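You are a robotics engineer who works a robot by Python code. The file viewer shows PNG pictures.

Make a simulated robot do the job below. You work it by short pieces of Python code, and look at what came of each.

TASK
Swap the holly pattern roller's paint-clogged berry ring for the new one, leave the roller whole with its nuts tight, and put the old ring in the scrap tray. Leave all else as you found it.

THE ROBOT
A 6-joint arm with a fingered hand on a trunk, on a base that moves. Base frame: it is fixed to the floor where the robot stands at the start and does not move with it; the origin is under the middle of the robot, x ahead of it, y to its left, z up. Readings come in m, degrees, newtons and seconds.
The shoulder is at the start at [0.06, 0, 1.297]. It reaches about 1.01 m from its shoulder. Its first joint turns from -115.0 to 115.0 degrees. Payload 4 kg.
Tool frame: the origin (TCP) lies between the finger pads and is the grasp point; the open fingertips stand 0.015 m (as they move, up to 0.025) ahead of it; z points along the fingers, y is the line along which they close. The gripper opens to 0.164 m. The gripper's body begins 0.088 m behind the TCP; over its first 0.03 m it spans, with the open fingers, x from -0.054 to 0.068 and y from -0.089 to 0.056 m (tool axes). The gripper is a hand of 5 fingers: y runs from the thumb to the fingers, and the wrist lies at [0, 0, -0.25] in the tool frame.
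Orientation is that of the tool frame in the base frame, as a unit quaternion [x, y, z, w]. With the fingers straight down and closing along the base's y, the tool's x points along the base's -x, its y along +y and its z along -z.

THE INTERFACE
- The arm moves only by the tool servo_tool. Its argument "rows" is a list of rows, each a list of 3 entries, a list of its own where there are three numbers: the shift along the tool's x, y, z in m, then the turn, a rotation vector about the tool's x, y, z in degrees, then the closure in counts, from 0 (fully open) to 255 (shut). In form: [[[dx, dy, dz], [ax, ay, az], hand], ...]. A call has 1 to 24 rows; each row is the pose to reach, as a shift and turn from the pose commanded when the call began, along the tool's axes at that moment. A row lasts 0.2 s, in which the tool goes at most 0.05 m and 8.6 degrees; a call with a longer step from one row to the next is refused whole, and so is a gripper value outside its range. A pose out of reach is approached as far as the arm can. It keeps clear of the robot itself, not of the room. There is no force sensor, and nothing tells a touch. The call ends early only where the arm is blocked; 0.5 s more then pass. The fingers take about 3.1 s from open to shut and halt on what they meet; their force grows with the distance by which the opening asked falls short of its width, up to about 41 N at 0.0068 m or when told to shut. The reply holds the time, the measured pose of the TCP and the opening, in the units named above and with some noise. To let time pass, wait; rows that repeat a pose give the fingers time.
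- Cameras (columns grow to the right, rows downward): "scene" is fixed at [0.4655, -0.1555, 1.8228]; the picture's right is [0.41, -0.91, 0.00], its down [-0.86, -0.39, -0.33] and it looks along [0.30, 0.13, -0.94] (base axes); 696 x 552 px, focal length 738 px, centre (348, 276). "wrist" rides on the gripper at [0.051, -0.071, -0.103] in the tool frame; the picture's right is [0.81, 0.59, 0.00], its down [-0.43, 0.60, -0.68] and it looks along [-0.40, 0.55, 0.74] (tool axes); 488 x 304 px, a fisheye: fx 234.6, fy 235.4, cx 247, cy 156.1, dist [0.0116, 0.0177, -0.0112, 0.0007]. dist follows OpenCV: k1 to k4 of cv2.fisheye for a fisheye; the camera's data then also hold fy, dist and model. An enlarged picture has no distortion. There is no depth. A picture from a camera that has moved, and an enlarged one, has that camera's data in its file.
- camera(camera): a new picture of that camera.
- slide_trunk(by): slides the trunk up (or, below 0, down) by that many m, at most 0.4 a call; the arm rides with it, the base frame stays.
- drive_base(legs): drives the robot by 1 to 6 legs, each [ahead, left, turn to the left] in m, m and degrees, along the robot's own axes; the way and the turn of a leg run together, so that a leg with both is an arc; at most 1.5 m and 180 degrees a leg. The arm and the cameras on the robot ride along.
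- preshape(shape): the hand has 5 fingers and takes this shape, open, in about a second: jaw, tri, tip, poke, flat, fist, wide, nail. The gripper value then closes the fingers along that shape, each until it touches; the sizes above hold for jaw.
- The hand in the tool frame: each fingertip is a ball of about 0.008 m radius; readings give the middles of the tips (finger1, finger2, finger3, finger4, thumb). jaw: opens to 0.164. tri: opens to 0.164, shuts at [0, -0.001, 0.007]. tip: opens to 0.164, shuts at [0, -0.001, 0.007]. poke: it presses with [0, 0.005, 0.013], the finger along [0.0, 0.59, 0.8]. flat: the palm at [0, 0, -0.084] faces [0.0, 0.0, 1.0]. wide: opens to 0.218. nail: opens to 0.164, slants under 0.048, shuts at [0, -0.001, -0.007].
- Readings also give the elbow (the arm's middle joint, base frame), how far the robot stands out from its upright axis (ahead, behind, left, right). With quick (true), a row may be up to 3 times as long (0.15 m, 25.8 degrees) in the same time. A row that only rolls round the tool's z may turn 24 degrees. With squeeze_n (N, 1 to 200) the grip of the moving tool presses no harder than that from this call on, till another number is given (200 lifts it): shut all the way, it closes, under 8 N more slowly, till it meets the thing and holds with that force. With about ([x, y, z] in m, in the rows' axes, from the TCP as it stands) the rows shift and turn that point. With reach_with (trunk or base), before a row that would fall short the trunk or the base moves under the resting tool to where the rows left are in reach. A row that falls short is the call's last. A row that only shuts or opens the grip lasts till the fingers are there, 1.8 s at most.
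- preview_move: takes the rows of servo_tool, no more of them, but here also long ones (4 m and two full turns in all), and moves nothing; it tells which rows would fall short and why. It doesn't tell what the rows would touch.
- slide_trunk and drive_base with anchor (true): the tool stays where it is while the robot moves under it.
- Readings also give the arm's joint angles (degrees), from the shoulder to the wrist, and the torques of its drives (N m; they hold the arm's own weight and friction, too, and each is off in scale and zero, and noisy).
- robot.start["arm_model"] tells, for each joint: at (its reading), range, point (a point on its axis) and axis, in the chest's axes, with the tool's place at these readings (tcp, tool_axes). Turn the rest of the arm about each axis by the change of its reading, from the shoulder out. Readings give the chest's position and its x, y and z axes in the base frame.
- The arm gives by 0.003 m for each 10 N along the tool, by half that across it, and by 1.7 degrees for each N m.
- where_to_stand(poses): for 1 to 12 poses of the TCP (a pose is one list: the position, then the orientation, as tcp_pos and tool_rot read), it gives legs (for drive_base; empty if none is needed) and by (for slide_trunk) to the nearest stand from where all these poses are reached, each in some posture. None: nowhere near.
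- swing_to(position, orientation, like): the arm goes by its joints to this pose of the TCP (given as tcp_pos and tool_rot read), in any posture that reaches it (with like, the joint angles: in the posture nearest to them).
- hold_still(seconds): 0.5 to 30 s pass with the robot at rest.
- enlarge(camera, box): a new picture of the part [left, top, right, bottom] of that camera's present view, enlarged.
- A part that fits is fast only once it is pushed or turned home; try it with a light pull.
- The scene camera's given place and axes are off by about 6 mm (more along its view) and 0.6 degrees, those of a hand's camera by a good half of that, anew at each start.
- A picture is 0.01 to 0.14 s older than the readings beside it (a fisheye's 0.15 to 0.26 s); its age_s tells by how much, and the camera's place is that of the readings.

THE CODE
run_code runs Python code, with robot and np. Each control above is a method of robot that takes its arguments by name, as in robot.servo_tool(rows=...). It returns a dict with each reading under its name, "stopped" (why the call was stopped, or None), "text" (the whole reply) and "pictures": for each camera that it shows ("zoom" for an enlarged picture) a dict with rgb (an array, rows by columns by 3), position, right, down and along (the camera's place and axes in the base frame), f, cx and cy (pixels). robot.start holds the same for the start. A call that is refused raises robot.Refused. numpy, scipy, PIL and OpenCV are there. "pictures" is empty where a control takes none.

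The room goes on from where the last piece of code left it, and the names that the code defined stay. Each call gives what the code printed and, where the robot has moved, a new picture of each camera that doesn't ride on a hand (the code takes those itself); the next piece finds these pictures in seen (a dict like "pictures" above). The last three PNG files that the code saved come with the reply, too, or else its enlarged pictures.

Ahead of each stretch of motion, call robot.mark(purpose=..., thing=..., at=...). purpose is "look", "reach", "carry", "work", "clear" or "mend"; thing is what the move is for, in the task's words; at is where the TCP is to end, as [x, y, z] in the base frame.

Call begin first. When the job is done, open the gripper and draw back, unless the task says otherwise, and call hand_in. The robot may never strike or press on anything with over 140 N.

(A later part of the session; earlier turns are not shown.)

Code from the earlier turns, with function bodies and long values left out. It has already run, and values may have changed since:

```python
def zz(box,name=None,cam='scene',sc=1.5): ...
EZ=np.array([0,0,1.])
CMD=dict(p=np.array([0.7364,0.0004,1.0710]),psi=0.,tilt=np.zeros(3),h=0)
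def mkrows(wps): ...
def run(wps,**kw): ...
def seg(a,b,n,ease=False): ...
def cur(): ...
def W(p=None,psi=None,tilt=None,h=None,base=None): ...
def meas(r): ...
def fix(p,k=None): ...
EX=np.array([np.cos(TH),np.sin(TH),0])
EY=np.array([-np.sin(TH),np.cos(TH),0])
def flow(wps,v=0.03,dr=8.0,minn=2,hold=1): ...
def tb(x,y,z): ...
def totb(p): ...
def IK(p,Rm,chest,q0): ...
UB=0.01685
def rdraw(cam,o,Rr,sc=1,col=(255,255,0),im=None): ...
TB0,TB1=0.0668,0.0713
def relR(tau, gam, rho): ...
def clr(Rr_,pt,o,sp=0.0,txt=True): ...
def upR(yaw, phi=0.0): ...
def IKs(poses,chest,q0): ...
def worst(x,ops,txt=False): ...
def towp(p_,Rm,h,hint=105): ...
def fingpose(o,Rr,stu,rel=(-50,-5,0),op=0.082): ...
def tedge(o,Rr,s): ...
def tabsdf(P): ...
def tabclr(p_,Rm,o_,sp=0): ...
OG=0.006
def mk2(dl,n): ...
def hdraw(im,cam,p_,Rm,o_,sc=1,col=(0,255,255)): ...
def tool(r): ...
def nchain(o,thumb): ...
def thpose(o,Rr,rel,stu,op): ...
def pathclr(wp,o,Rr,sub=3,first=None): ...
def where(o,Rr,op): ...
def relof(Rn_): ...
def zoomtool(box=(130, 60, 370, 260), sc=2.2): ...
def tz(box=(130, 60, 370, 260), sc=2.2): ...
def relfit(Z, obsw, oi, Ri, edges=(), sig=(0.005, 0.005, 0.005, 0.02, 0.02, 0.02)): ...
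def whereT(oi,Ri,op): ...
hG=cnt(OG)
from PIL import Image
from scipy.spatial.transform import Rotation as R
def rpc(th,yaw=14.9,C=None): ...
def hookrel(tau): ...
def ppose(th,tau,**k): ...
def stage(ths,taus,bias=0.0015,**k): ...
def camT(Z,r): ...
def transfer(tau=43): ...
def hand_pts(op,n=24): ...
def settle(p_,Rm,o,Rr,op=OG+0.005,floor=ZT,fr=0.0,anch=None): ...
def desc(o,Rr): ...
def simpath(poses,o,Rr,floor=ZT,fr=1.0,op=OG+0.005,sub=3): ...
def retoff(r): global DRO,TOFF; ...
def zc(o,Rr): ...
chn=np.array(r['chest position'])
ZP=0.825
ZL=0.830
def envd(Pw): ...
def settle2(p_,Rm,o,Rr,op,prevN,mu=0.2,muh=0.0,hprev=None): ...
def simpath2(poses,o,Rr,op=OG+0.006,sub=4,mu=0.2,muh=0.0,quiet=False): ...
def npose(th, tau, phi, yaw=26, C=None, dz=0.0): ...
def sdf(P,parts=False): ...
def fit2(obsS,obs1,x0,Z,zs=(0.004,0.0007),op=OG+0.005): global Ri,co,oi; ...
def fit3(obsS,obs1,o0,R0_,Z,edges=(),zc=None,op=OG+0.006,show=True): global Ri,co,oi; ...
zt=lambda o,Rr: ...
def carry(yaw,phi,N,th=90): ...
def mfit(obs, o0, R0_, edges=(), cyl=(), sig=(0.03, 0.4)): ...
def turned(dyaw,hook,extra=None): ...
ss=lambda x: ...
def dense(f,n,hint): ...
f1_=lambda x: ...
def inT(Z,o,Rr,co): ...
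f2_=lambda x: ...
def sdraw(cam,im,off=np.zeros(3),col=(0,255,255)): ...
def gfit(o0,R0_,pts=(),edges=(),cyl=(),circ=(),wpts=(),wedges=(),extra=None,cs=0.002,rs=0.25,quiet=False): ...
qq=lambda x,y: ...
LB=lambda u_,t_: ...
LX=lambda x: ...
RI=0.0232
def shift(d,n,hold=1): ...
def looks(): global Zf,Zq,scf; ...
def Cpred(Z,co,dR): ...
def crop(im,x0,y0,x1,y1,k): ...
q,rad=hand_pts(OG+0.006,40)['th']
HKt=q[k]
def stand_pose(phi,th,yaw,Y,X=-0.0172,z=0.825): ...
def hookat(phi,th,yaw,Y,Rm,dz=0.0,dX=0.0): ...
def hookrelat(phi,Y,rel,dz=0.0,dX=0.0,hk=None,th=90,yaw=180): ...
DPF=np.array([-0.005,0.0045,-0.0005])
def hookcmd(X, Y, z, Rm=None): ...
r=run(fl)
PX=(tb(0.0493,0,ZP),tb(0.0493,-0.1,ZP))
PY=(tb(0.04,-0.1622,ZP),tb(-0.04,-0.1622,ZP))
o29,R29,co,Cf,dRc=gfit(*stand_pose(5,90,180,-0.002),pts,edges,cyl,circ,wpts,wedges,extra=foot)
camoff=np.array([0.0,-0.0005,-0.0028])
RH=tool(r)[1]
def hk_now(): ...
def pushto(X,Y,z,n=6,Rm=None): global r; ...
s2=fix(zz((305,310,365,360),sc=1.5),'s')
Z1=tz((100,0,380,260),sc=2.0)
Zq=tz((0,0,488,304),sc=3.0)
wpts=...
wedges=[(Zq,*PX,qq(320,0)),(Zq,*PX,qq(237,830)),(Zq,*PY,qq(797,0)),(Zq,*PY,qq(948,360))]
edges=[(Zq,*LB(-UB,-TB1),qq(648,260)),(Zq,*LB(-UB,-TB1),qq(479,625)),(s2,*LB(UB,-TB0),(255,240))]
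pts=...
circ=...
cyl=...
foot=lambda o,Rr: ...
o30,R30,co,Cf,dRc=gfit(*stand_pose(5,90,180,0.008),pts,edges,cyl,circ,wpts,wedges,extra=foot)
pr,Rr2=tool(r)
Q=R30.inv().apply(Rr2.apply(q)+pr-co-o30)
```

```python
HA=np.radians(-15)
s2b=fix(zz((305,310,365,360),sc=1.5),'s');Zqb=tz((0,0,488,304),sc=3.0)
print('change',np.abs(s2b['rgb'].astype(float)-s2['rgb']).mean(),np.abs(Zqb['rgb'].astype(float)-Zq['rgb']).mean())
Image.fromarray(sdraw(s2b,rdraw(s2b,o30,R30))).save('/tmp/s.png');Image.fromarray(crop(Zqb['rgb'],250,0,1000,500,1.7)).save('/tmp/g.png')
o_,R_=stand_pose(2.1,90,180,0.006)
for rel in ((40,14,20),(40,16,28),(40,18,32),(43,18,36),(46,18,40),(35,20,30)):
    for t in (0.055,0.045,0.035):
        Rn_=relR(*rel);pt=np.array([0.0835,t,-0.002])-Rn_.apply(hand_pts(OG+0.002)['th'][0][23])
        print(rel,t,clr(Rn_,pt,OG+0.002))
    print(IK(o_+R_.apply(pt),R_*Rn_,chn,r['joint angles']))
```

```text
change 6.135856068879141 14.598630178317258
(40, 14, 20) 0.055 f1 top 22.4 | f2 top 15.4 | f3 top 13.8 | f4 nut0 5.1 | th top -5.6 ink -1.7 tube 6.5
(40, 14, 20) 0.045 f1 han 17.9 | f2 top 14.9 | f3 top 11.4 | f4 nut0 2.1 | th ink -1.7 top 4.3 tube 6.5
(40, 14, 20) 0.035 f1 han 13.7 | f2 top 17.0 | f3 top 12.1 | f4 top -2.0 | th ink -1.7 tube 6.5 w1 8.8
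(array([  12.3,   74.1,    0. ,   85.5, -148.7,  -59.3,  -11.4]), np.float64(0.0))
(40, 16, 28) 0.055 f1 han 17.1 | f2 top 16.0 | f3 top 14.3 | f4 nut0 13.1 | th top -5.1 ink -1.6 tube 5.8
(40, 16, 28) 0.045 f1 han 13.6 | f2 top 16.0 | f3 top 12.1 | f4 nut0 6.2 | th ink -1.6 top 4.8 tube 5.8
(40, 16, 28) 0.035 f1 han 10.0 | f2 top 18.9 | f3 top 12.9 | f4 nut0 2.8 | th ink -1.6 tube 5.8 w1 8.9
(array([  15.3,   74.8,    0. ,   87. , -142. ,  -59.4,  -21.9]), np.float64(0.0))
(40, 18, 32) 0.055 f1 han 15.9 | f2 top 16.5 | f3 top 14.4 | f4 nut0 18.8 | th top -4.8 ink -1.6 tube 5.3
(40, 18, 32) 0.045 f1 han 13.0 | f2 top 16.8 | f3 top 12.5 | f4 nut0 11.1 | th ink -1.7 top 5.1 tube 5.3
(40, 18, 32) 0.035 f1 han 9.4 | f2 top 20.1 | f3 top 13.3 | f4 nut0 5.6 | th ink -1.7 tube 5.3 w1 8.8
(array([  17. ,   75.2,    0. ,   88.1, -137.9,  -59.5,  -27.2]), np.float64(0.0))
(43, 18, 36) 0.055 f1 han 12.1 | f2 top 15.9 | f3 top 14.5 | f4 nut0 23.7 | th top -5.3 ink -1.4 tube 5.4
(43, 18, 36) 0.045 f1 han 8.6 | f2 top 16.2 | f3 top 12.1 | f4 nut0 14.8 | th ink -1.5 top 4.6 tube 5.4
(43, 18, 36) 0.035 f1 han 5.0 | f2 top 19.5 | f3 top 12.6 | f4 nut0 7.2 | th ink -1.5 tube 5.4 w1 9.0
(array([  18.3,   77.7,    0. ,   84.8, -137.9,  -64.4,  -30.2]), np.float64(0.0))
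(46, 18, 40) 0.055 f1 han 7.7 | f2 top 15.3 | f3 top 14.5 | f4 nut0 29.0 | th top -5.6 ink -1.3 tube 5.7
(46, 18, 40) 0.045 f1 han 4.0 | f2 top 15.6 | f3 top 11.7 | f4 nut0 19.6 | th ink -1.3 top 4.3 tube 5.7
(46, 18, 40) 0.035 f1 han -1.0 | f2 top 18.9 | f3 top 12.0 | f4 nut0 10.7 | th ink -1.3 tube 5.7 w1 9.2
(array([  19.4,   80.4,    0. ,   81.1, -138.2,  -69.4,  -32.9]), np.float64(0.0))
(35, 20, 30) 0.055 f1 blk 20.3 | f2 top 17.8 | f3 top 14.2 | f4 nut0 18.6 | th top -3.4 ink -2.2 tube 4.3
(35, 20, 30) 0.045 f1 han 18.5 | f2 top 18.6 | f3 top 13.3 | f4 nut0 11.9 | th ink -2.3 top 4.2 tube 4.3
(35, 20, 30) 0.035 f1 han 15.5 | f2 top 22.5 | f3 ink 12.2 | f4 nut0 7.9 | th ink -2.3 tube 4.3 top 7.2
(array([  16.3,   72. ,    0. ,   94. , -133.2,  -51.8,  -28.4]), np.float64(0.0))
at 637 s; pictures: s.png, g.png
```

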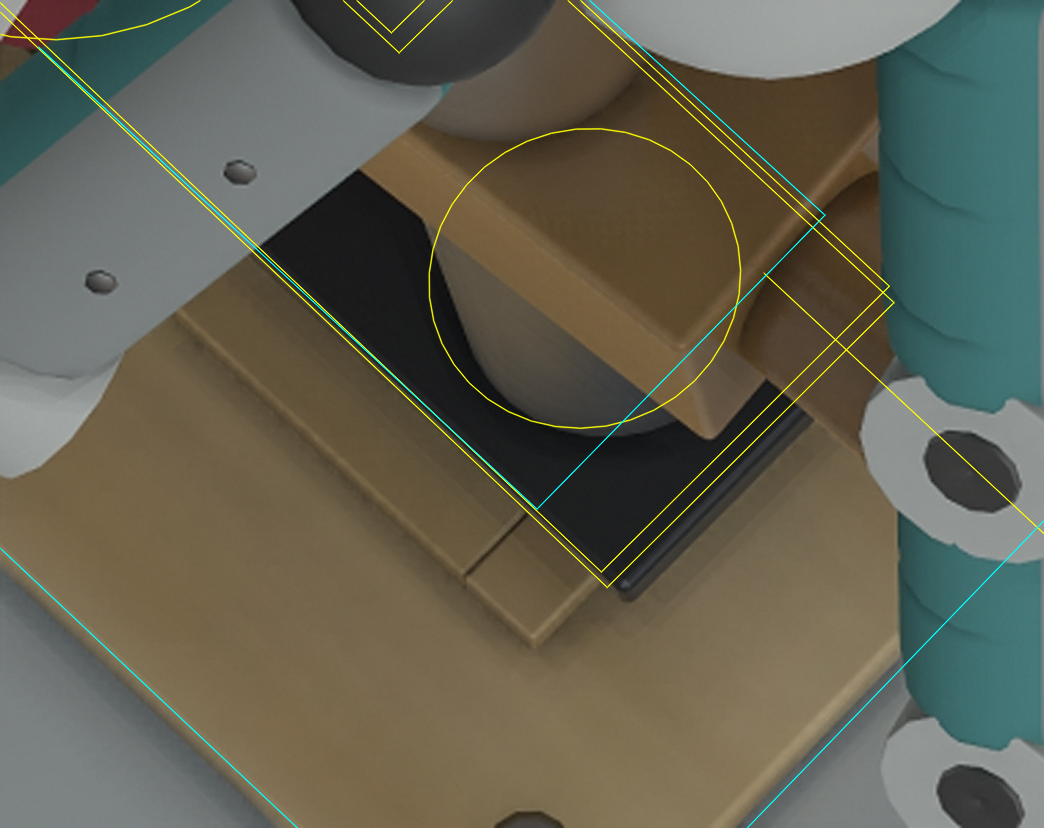

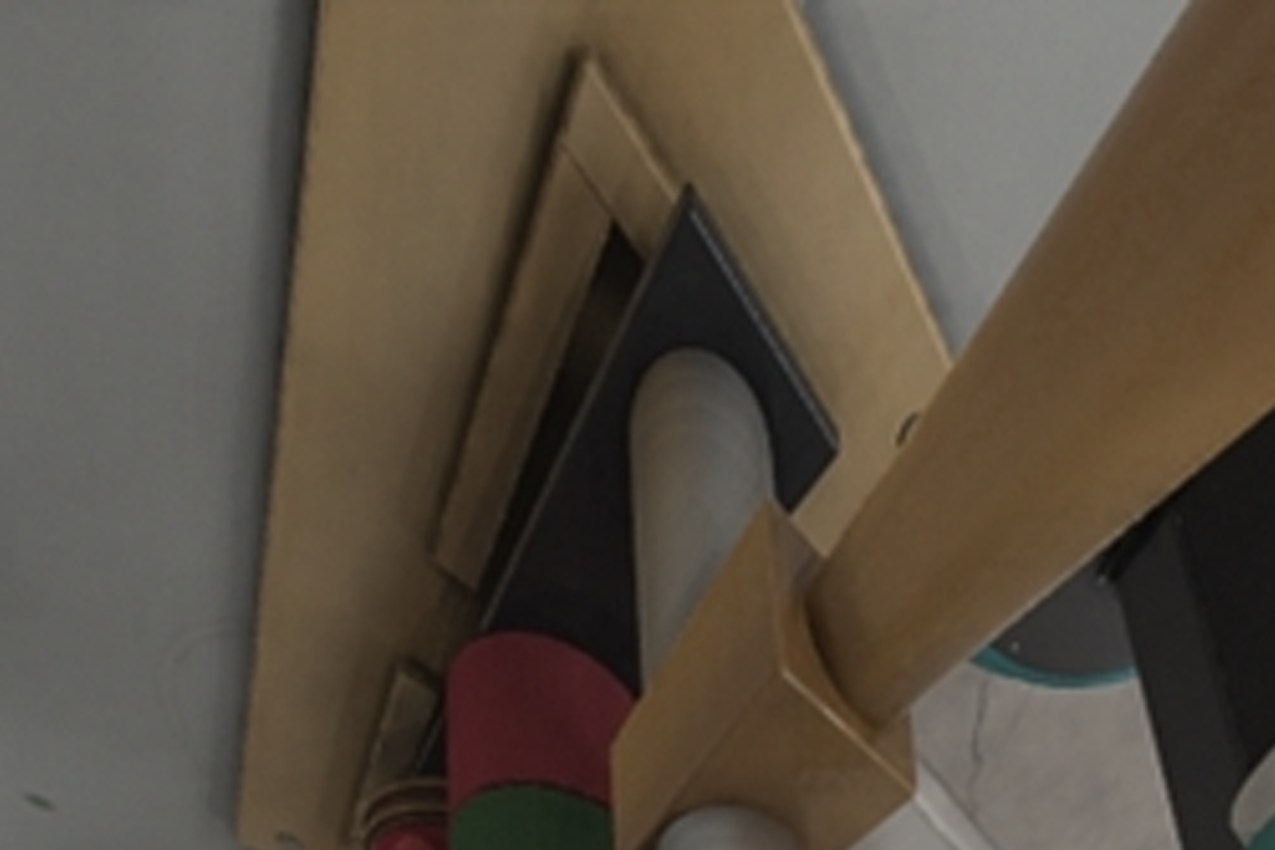

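```python
edges=[(Zq,*LB(-UB,-TB1),qq(648,260)),(Zq,*LB(-UB,-TB1),qq(479,625)),(s2b,*LB(UB,-TB0),(265,243))]
pts=[(Zq,(0.1317,-TB0,-UB),qq(691,210)),(Zq,(0.1317,-TB1,-UB),qq(688,182)),(Zq,(0.1317,-TB0,UB),qq(837,455)),(s2b,(0.1317,-TB1,UB),(629,602)),(s2b,(0.1317,-TB0,UB),(626,587)),(Z1,(0.1127,0.0802,0),(451,620))]
circ=[(Z1,0.0524,RI,0.0222,p) for p in ((170,341),(240,335),(330,352))]+[(Z1,0.0524,RI,-0.0222,p) for p in ((190,124),(250,127))]+[(Zq,0.1127,0.013,-TB0,qq(692,347)),(s2b,0.1127,0.013,-TB0,(600,436))]
o30,R30,co,Cf,dRc=gfit(o30,R30,pts,edges,cyl,circ,wpts,wedges,extra=foot)
pr,Rr2=tool(r);Q=R30.inv().apply(Rr2.apply(q)+pr-co-o30);print((Q[[0,20,39,49,60,79]]*1000).round(1),relof(R30.inv()*Rr2).round(1),totb(pr-co+Rr2.apply(HKt)))
print(clr(R30.inv()*Rr2,R30.inv().apply(pr-co-o30),OG+0.008))
Image.fromarray(sdraw(s2b,rdraw(s2b,o30,R30))).save('/tmp/s.png')
Image.fromarray(tz((60,60,330,250),sc=2.2)['rgb']).save('/tmp/w.png')
```

```text
cost 18.5 co [ 0.9 -0.8 -2. ] [ 0.    0.07 -0.01] [ 0.2 -0.9  0.4 -0.9  1.3 -0.1 -0.5 -0.4 -1.1 -0.5  0.8 -0.6 -0.6  0.3 -1.  -0.   0.6 -2.  -2.6  0.7  0.2 -1.  -1.3 -1.3 -1.1 -2.2  0.7  0.4  0.1  0.5  0.9  2.1 -0.2 -0.4  0.5 -0.6 -0.7 -1.5  0.3
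  3.4 -1.5  0.1 -1.6 -0.5  0.3]
yaw 178.6 phi 5.9 th 92.4 far [array([ 0.0138, -0.1467,  0.8421]), array([-0.0198, -0.146 ,  0.8406])] near [array([0.0174, 0.0032, 0.8266]), array([-0.0163,  0.0038,  0.8252])]
[[ 91.   67.   17.1]
 [ 92.   63.    7. ]
 [ 92.9  59.3  -2.6]
 [ 95.5  61.3  -9.5]
 [ 98.6  63.8 -17.8]
 [103.9  68.2 -32.2]] [39.9 14.2 20.7] [ 0.0021 -0.0968  0.9698]
f1 han 27.4 | f2 top 20.5 | f3 top 19.9 | f4 nut0 4.9 | th top -9.1 tube -2.5 ink 8.3
at 637 s; pictures: s.png, w.png
```

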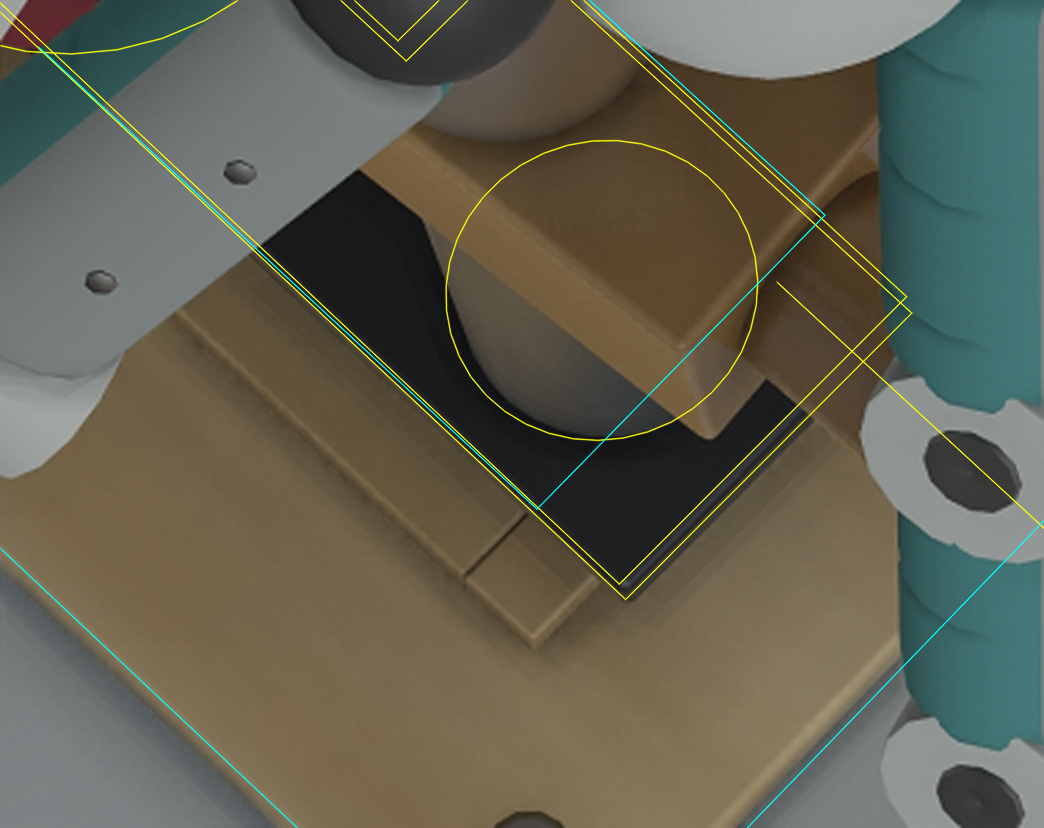

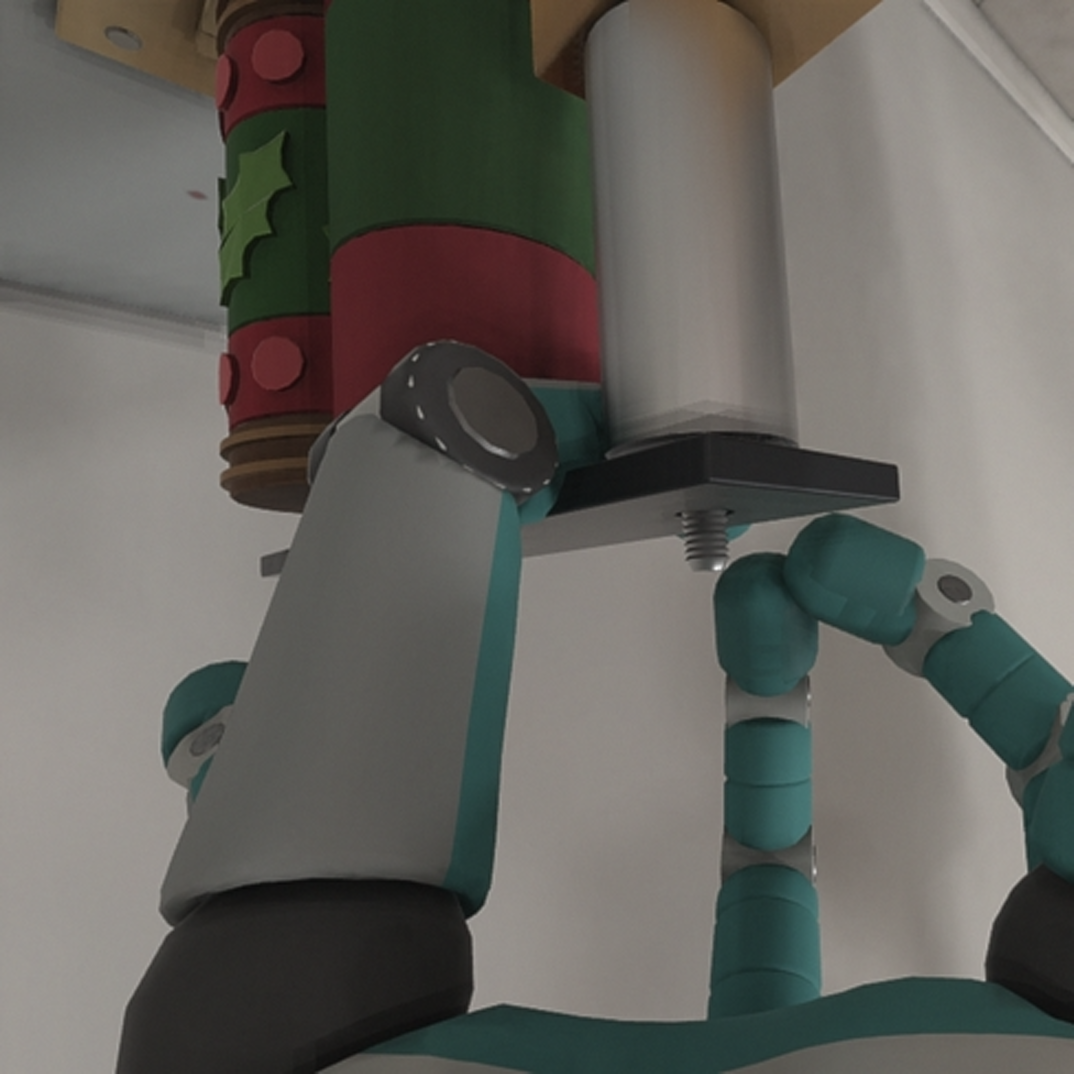

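```python
camoff=np.array([0.0005,-0.0007,-0.0022]);retoff(r)
pr,Rr2=tool(r);pH,RH=pr-camoff,Rr2
oS,RS=stand_pose(2.1,90,180,0.0035)
DIP=hand_pts(OG+0.002)['th'][0][23]
def dippose(o_,R_,rel,stu):
    Rm=R_*relR(*rel);return o_+R_.apply(stu)-Rm.apply(DIP),Rm
print('DIP now in the resting roller',(RS.inv().apply(pH+RH.apply(DIP)-oS)*1000).round(1))
poses=[(pH+EX*0.003-EZ*0.005-EY*0.002,RH),(pH+EX*0.005-EZ*0.012-EY*0.003,RH),dippose(oS,RS,(38,17,26),(0.0865,0.046,-0.005)),dippose(oS,RS,(36,19,30),(0.086,0.036,-0.003))]
for p_,Rm in poses: print((RS.inv().apply(p_+Rm.apply(DIP)-oS)*1000).round(1),relof(RS.inv()*Rm).round(0),clr(RS.inv()*Rm,RS.inv().apply(p_-oS),OG+0.002))
wp=[towp(p_,Rm,hG,hint=CMD['psi']) for p_,Rm in poses]
fl=flow(wp,v=0.005,dr=3.0);pv=robot.preview_move(rows=mkrows(fl))['text'];print(len(fl),pv[:60])
```

```text
TOFF [-3.   4.8  1.2] DRO [ 0.19  0.27 -0.32]
DIP now in the resting roller [83.8 68.4  5.5]
[85.6 63.3  2.5] [37. 14. 18.] f1 top 27.0 | f2 top 22.7 | f3 top 21.5 | f4 nut0 4.7 | th top -10.9 tube 2.7 ink 3.4
[86.4 56.3  0.5] [37. 14. 18.] f1 top 25.5 | f2 top 18.9 | f3 top 16.6 | f4 nut0 1.9 | th top -5.0 ink 1.4 tube 2.7
[86.5 46.  -5. ] [38. 17. 26.] f1 han 15.1 | f2 top 13.6 | f3 top 9.4 | f4 nut0 9.2 | th ink 0.7 tube 4.1 top 4.3
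[86. 36. -3.] [36. 19. 30.] f1 han 13.9 | f2 top 20.5 | f3 ink 13.4 | f4 nut0 7.8 | th ink 0.2 tube 3.0 top 9.0
10 every row is in reach
fingertips at the last pose, as now be
at 637 s; pictures: scene
```

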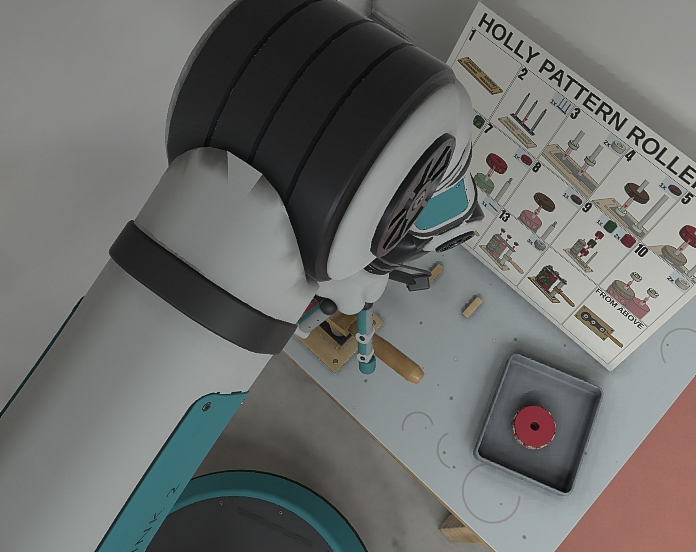

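```python
poses=[dippose(oS,RS,rel,stu) for rel,stu in (((37,15,21),(0.0856,0.0633,0.002)),((37,16,24),(0.0866,0.0563,-0.001)),((37,18,28),(0.087,0.046,-0.003)),((36,19,30),(0.0865,0.036,-0.003)))]
for p_,Rm in poses: print(clr(RS.inv()*Rm,RS.inv().apply(p_-oS),OG+0.002))
wp=[towp(p_,Rm,hG,hint=CMD['psi']) for p_,Rm in poses]
fl=flow(wp,v=0.0045,dr=3.0)
robot.mark(purpose='mend',thing='holly pattern roller',at=[float(x) for x in wp[-1][0]])
r=run(fl);meas(r);print(r['fingertips'][4],r['joint angles'])
Z1=tz((60,60,330,250),sc=2.2);Image.fromarray(Z1['rgb']).save('/tmp/w.png')
Zq=tz((0,0,488,304),sc=3.0);Image.fromarray(crop(sdraw(Cpred(Zq,camoff,R.identity()),rdraw(Cpred(Zq,camoff,R.identity()),oS,RS)),250,0,1000,500,1.7)).save('/tmp/g.png')
s2=fix(zz((305,310,365,360),sc=1.5),'s');Image.fromarray(sdraw(s2,rdraw(s2,oS,RS))).save('/tmp/s.png')
```

```text
f1 top 26.5 | f2 top 22.2 | f3 top 21.3 | f4 nut0 8.7 | th top -10.7 tube 2.6 ink 3.3
f1 han 23.4 | f2 top 17.7 | f3 top 15.5 | f4 nut0 9.0 | th top -5.3 ink 1.5 tube 2.5
f1 han 17.0 | f2 top 16.3 | f3 top 11.8 | f4 nut0 9.4 | th ink 1.3 tube 2.5 top 4.7
f1 han 14.0 | f2 top 20.5 | f3 top 13.4 | f4 nut0 7.8 | th ink 0.7 tube 2.6 top 9.0
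t 640.3 cmd [0.6943 0.0023 0.9443] -60.9 dp mm [-2.4  3.4  0.8] drot [ 0.29  0.31 -0.63] open 0.0056 j7 -28.1 tq [0.32, -24.18, -0.11, -2.85, 0.02, -0.91, 0.06]
[-0.0004, -0.011, -0.0065] [17.3, 72.4, 0.0, 92.6, -135.5, -53.5, -28.1]
at 640 s; pictures: scene, w.png, g.png, s.png
```

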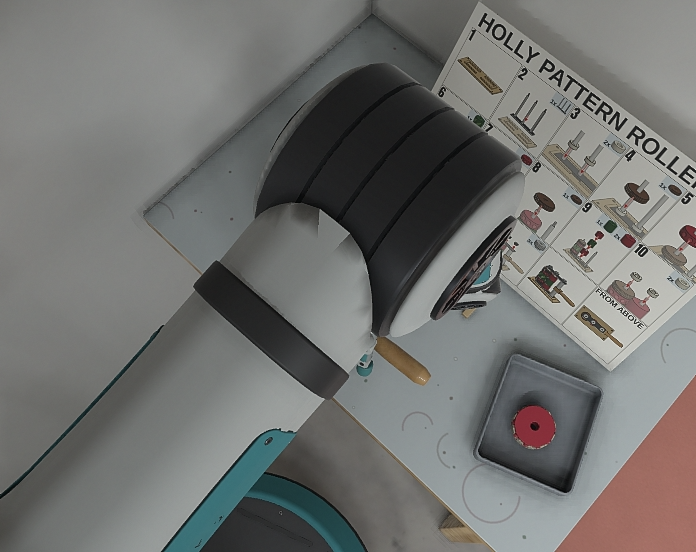

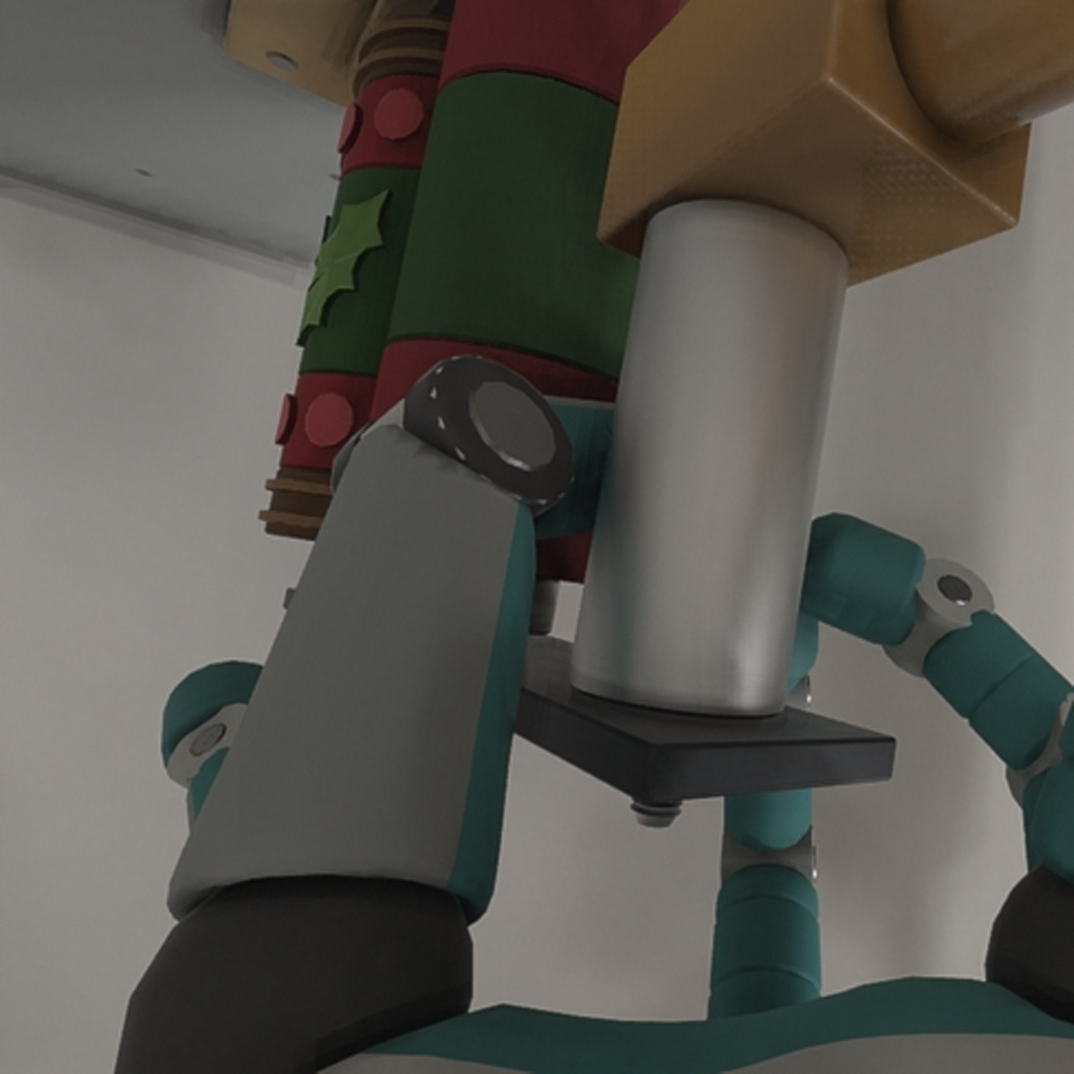

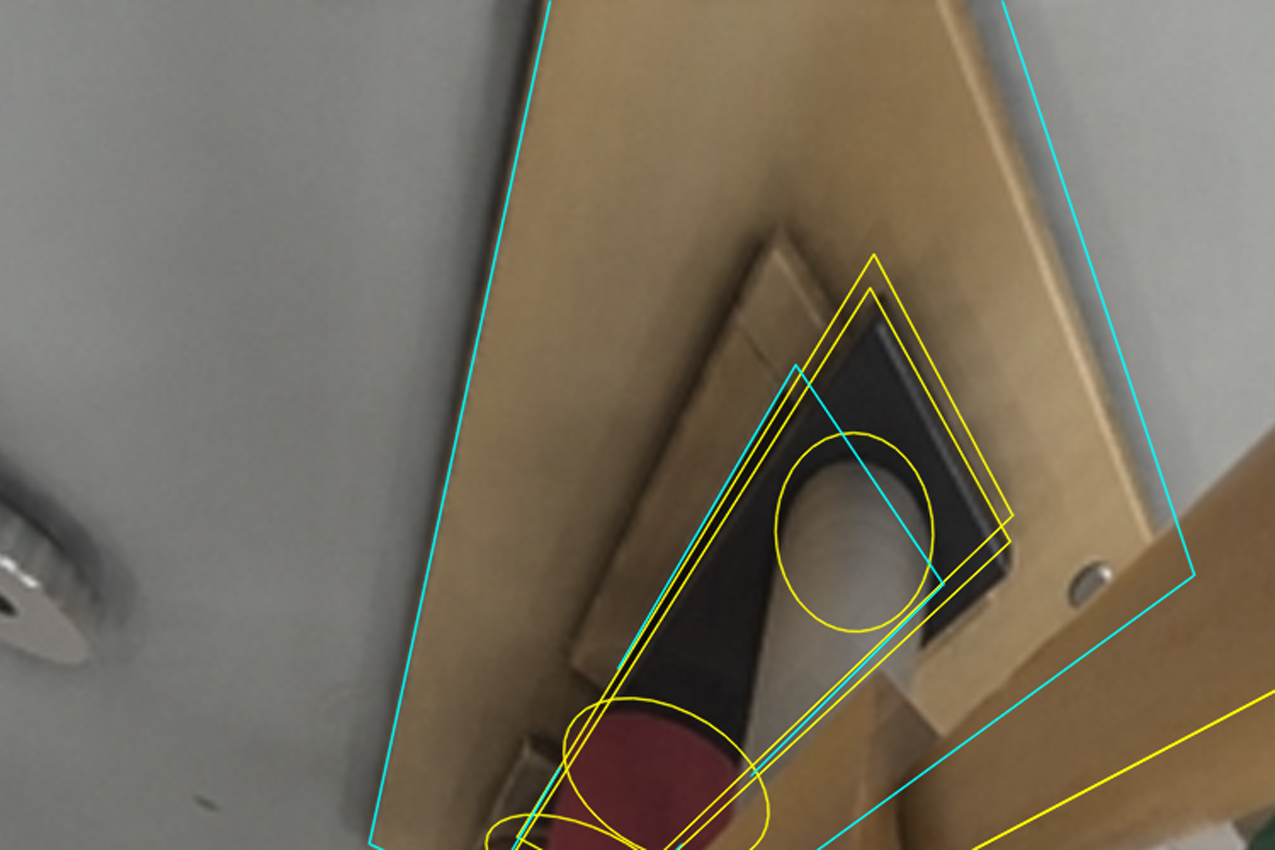

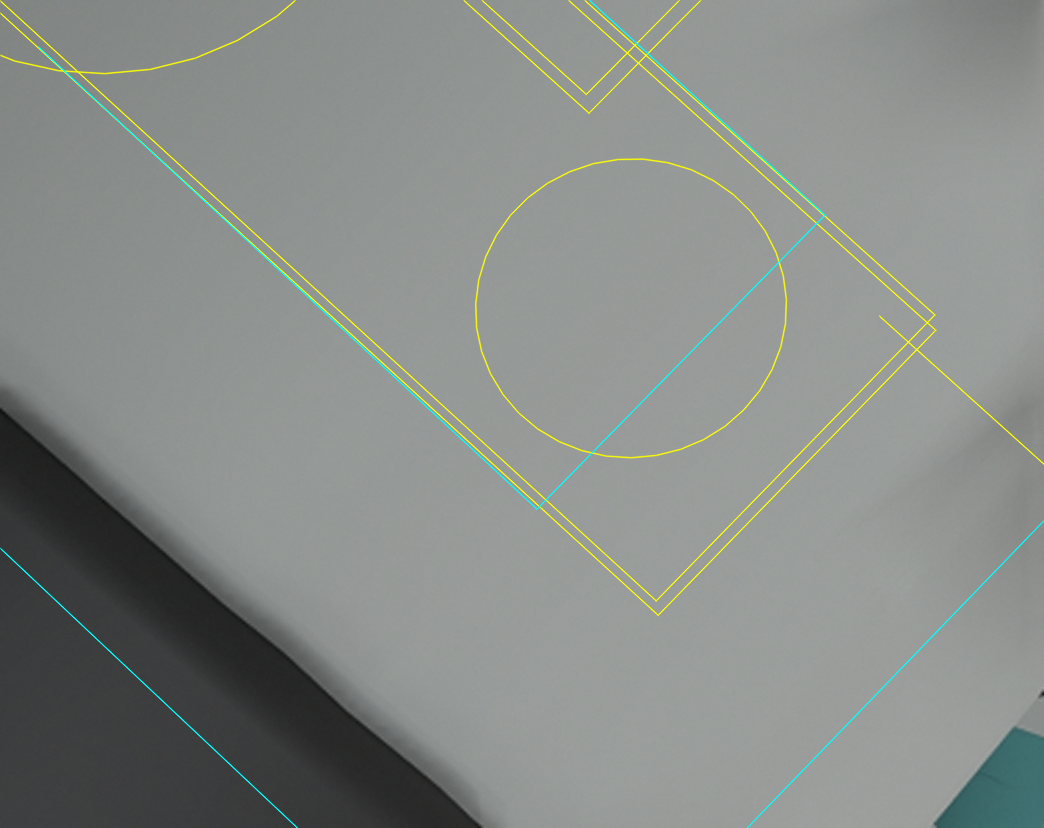

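```python
wpts=[(Zq,tb(0.0246,-0.1407,ZL),qq(779,238)),(Zq,tb(0.0246,-0.0712,ZL),qq(571,660)),(Zq,tb(0.0246,-0.0425,ZL),qq(527,737)),(Zq,tb(-0.0385,-0.1523,0.826),qq(1090,584)),(Z1,tb(0.0378,0.0387,0.826),(281,60))]
wedges=[(Zq,*PX,qq(547,0)),(Zq,*PX,qq(372,840)),(Zq,*PY,qq(942,0)),(Zq,*PY,qq(1147,545))]
edges=[(Zq,*LB(-UB,-TB0),qq(795,440)),(Zq,*LB(-UB,-TB0),qq(620,695))]
pts=[(Zq,(0.1317,-TB0,-UB),qq(880,325)),(Zq,(0.1317,-TB0,UB),qq(1005,570)),(Z1,(0.1127,0.0802,0),(655,823)),(Z1,(0.1317,TB0,-UB),(655,745)),(Z1,(0.1317,TB1,-UB),(652,802)),(Z1,(0.1317,TB0,UB),(894,738)),(Z1,(0.1317,TB1,UB),(891,778))]
circ=[(Z1,0.0524,RI,0.0222,p) for p in ((410,337),(500,340),(600,371))]+[(Z1,0.0524,RI,-0.0222,p) for p in ((480,72),(560,80))]+[(Zq,0.1127,0.013,-TB0,qq(855,462))]
cyl=[(Z1,0.0524,RI,p) for p in ((441,90),(385,350))]+[(Z1,0.1127,0.013,p) for p in ((645,230),(571,680),(846,290),(786,700))]+[(Zq,0.1127,0.013,qq(*p)) for p in ((770,620),(925,600))]
o31,R31,co,Cf,dRc=gfit(oS,RS,pts,edges,cyl,circ,wpts,wedges,extra=foot)
pr,Rr2=tool(r);print('DIP',(R31.inv().apply(pr-co+Rr2.apply(DIP)-o31)*1000).round(1),clr(R31.inv()*Rr2,R31.inv().apply(pr-co-o31),OG+0.002))
Image.fromarray(crop(Zq['rgb'],500,100,900,500,2.6)).save('/tmp/w.png')
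Image.fromarray(crop(sdraw(Cf(Zq),rdraw(Cf(Zq),o31,R31)),500,100,900,500,2.6)).save('/tmp/g.png')
```

```text
cost 29.7 co [ 1.9  0.3 -1.8] [-0.12  0.   -0.03] [ 0.6 -0.9  1.8  2.7  3.5 -2.4 -0.7  0.6 -3.  -0.5  0.5 -0.7 -0.4 -1.  -0.7  0.4 -1.9 -0.5  0.3 -0.1 -1.4 -1.5 -0.5 -2.4 -2.  -3.7 -2.7 -0.1 -0.5  0.5 -0.7  0.9 -0.3  0.1  0.4  3.  -0.3 -0.1 -0.4
 -0.  -0.   0.7  1.6  1.8  2.6]
yaw 178.2 phi 2.1 th 87.0 far [array([ 0.0132, -0.1492,  0.8324]), array([-0.0205, -0.1481,  0.8342])] near [array([0.0178, 0.0014, 0.8268]), array([-0.0159,  0.0025,  0.8286])]
DIP [86.8 34.8  1.3] f1 han 13.5 | f2 top 26.8 | f3 ink 19.3 | f4 nut0 -2.1 | th tube 0.5 ink 1.8 top 4.2
at 640 s; pictures: w.png, g.png
```

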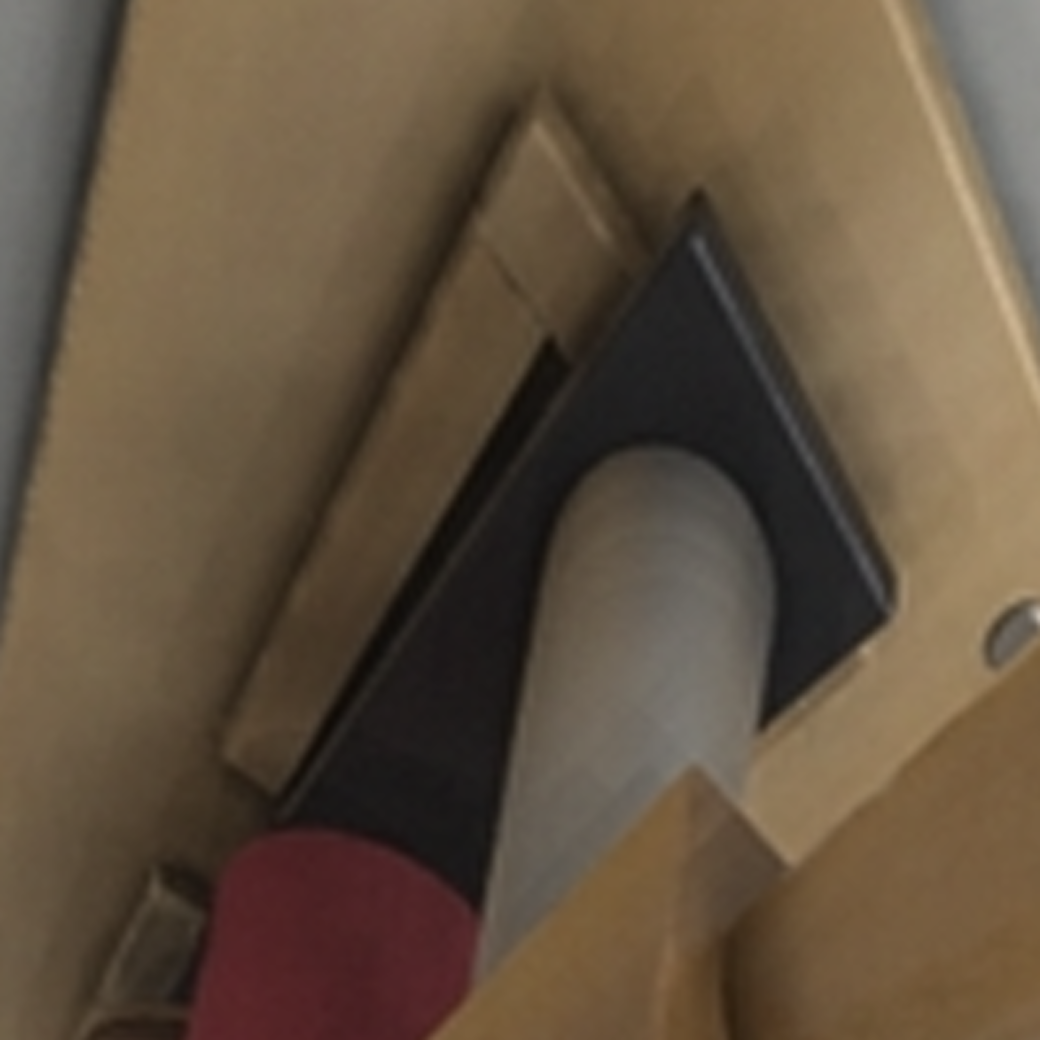

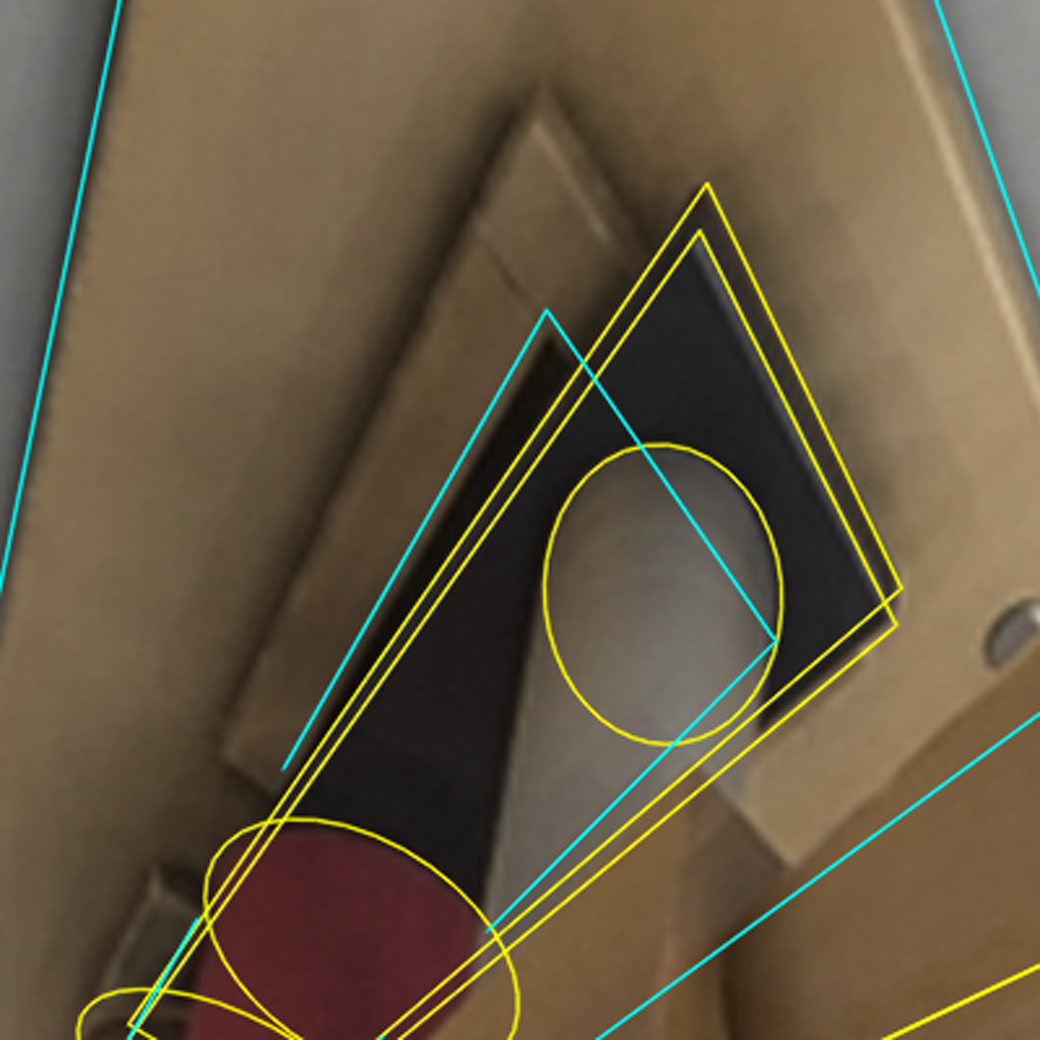

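```python
camoff=np.array([0.0014,0.0,-0.002]);retoff(r)
pr,Rr2=tool(r);pH,RH=pr-camoff,Rr2;dip0=pH+RH.apply(DIP)
def dipmove(dX,dY,dz,dg):
    Rm=R.from_rotvec(EZ*np.radians(dg))*RH;return dip0+EX*dX+EY*dY+EZ*dz-Rm.apply(DIP),Rm
poses=[dipmove(-0.002,0.003,0,2),dipmove(-0.003,0.012,-0.001,3)]
for p_,Rm in poses[:1]:
    qq_=hand_pts(OG+0.002)['th'][0];print((R31.inv().apply(p_+Rm.apply(qq_[[0,23,47]])-o31)*1000).round(1),clr(R31.inv()*Rm,R31.inv().apply(p_-o31),OG+0.002))
wp=[towp(p_,Rm,hG,hint=CMD['psi']) for p_,Rm in poses]
fl=flow(wp,v=0.002,dr=3.0)
robot.mark(purpose='mend',thing='holly pattern roller',at=[float(x) for x in wp[-1][0]])
r=run(fl);meas(r);print(r['fingertips'][4],r['joint angles'])
Z1=tz((60,60,330,250),sc=2.2);Image.fromarray(Z1['rgb']).save('/tmp/w.png')
Zq=tz((0,0,488,304),sc=3.0);Image.fromarray(crop(Zq['rgb'],500,100,900,500,2.6)).save('/tmp/g.png')
```

```text
TOFF [-3.8  3.4  2.8] DRO [ 0.29  0.31 -0.63]
[[ 81.6  40.   23.7]
 [ 83.4  35.1   3.1]
 [ 96.9  46.6 -24.5]] f1 han 11.7 | f2 top 28.1 | f3 ink 20.1 | f4 nut0 -5.1 | th ink -1.4 top 3.2 tube 3.3
t 642.1 cmd [0.6945 0.0129 0.9433] -63.9 dp mm [-3.1  1.9  1.7] drot [ 0.35  0.25 -0.27] open 0.0061 j7 -27.7 tq [-1.45, -24.32, -0.12, -3.42, 0.71, -0.74, -0.09]
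[0.0003, -0.0105, -0.0083] [15.8, 72.8, 0.0, 91.8, -136.9, -54.1, -27.7]
at 642 s; pictures: scene, w.png, g.png
```

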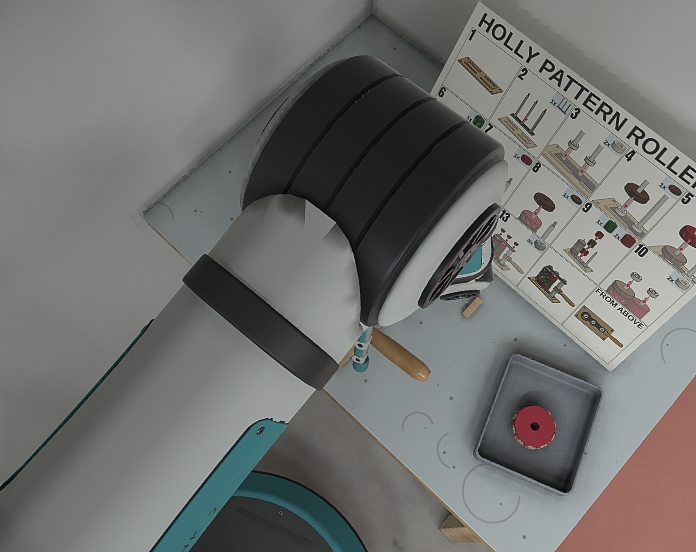

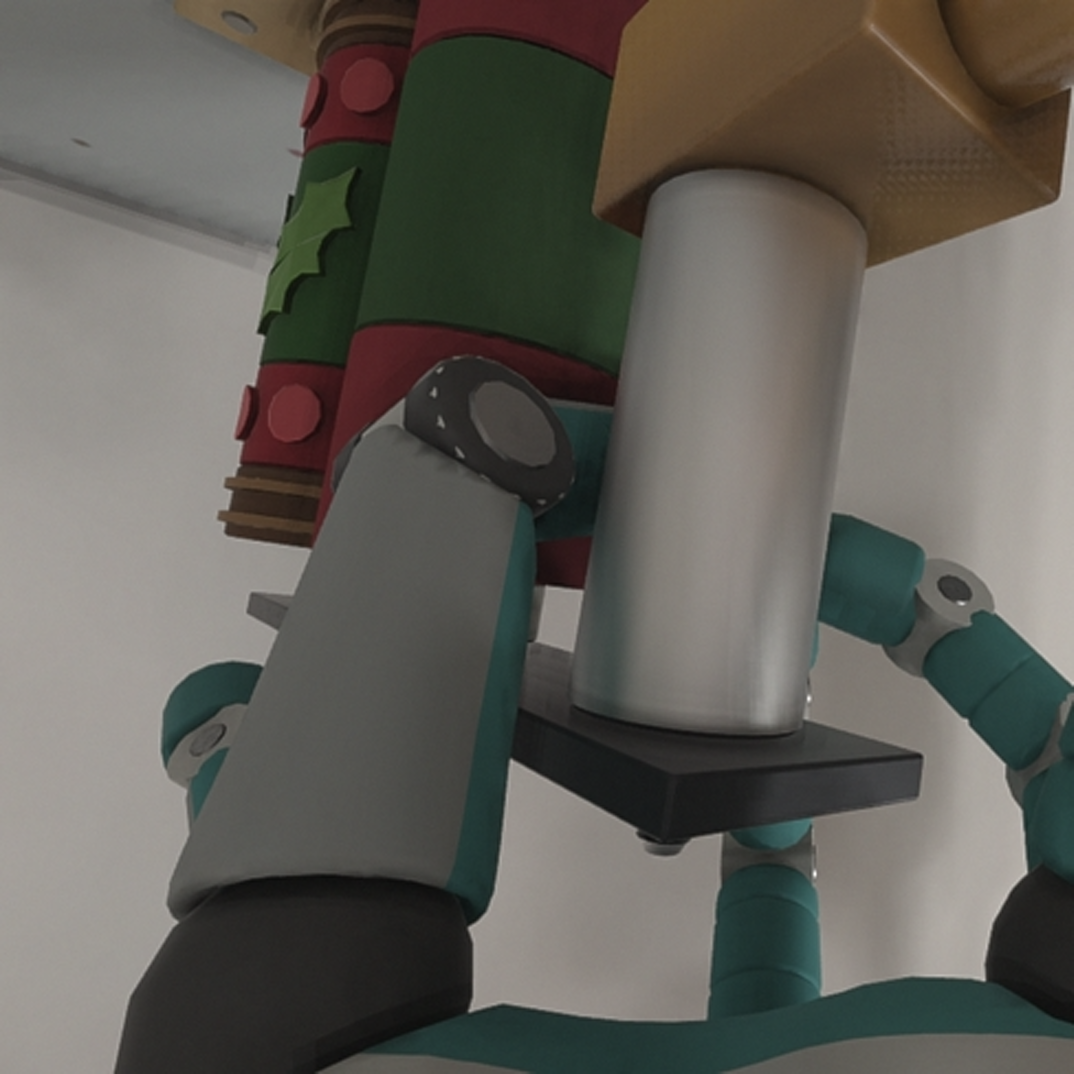

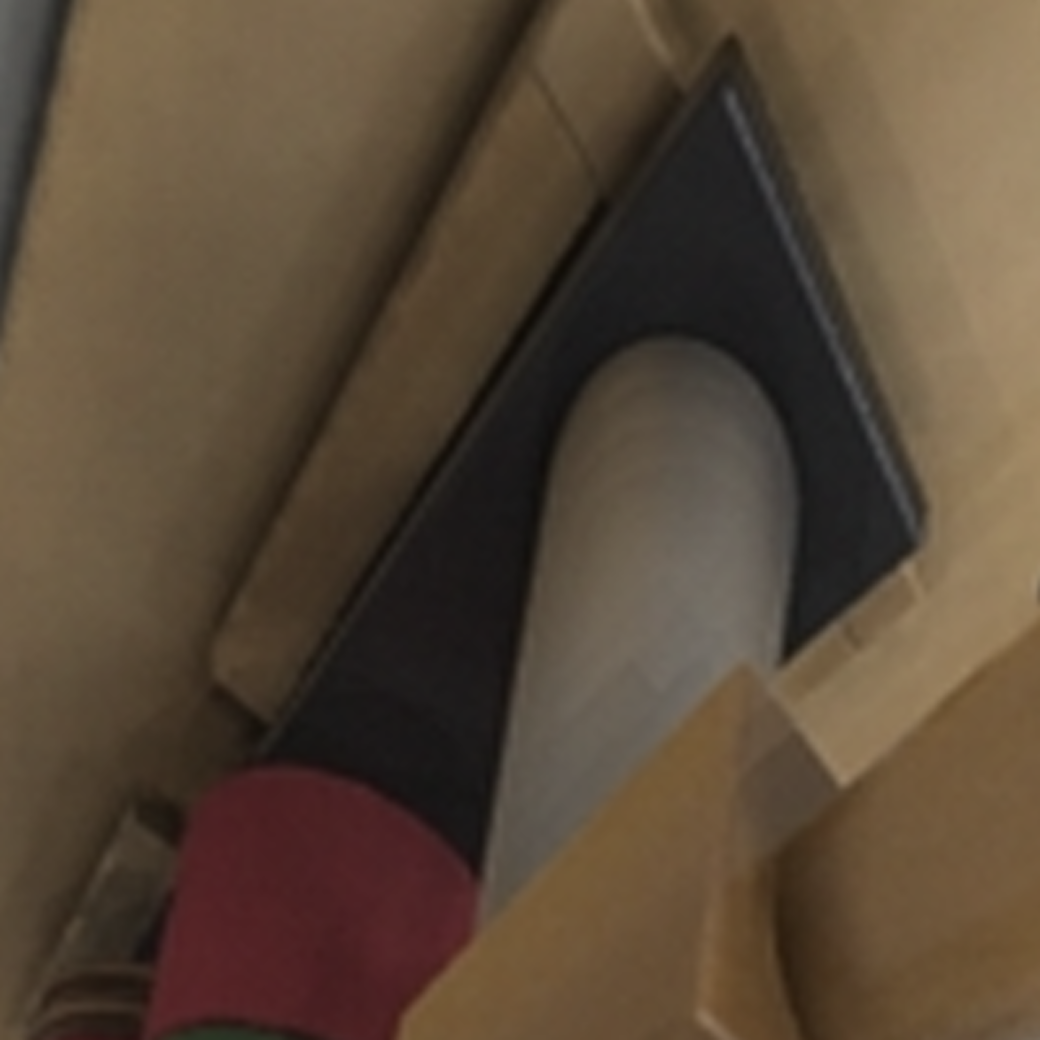

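```python
cc=lambda x,y:(500+x/2.6,100+y/2.6)
wpts=[(Zq,tb(0.0175,-0.1326,ZL),cc(605,200)),(Zq,tb(0.0246,-0.1326,ZL),cc(525,65)),(Zq,tb(0.0246,-0.0712,ZL),cc(212,672)),(Zq,tb(0.0175,-0.0712,ZL),cc(270,725)),(Zq,tb(0.0246,-0.0425,ZL),cc(135,812)),(Zq,tb(-0.0255,-0.1409,ZL),cc(922,598)),(Z1,tb(0.0378,0.0387,0.826),(239,21))]
wedges=[(Zq,*PX,cc(70,0)),(Zq,*PX,cc(2,350))]
edges=[(Zq,*LB(-UB,-TB0),cc(610,240)),(Zq,*LB(-UB,-TB0),cc(265,760))]
pts=[(Zq,(0.1317,-TB0,-UB),cc(727,88)),(Zq,(0.1317,-TB1,-UB),cc(733,32)),(Zq,(0.1317,-TB0,UB),cc(920,543)),(Z1,(0.1127,0.0802,0),(663,850)),(Z1,(0.1317,TB0,-UB),(677,776)),(Z1,(0.1317,TB1,-UB),(670,838)),(Z1,(0.1317,TB0,UB),(921,755)),(Z1,(0.1317,TB1,UB),(918,796))]
circ=[(Z1,0.0524,RI,0.0222,p) for p in ((390,321),(480,328),(590,360))]+[(Z1,0.0524,RI,-0.0222,p) for p in ((450,36),(540,44))]+[(Zq,0.1127,0.013,-TB0,cc(675,335))]
cyl=[(Z1,0.0524,RI,p) for p in ((410,60),(352,340))]+[(Z1,0.1127,0.013,p) for p in ((648,205),(572,700),(866,260),(805,715))]+[(Zq,0.1127,0.013,cc(*p)) for p in ((545,520),(797,500))]
o32,R32,co,Cf,dRc=gfit(o31+EY*0.005,R31,pts,edges,cyl,circ,wpts,wedges,extra=foot)
pr,Rr2=tool(r);print('DIP',(R32.inv().apply(pr-co+Rr2.apply(DIP)-o32)*1000).round(1),relof(R32.inv()*Rr2).round(1),clr(R32.inv()*Rr2,R32.inv().apply(pr-co-o32),OG+0.002))
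Image.fromarray(crop(sdraw(Cf(Zq),rdraw(Cf(Zq),o32,R32)),500,50,950,500,2.3)).save('/tmp/g.png')
```

```text
cost 26.8 co [ 1.1  0.4 -0. ] [ 0.04 -0.07  0.01] [ 0.6 -1.   0.8 -0.4  0.8  2.   3.6 -2.5 -1.   0.1 -1.8  0.   0.8 -1.4 -0.  -0.7 -1.3  1.3 -1.3 -0.1 -0.2 -0.8 -1.2 -1.4 -0.6 -2.  -2.3 -3.1 -2.7  0.  -0.4 -0.2 -0.9 -1.7  1.2  0.8 -0.   0.5 -0.7
 -0.6 -0.3  1.9  0.6 -0.4 -0.7  0.5 -1.4  0.3  1.7]
yaw 179.0 phi 1.7 th 87.3 far [array([ 0.0157, -0.1455,  0.8306]), array([-0.018 , -0.1448,  0.8322])] near [array([0.0182, 0.0052, 0.8262]), array([-0.0155,  0.0058,  0.8278])]
DIP [79.2 34.4  5.2] [32.5 13.4 30.3] f1 han 13.1 | f2 ink 28.6 | f3 ink 19.9 | f4 nut0 -6.1 | th ink -5.2 top 1.5 w1 5.3
at 642 s; pictures: g.png
```

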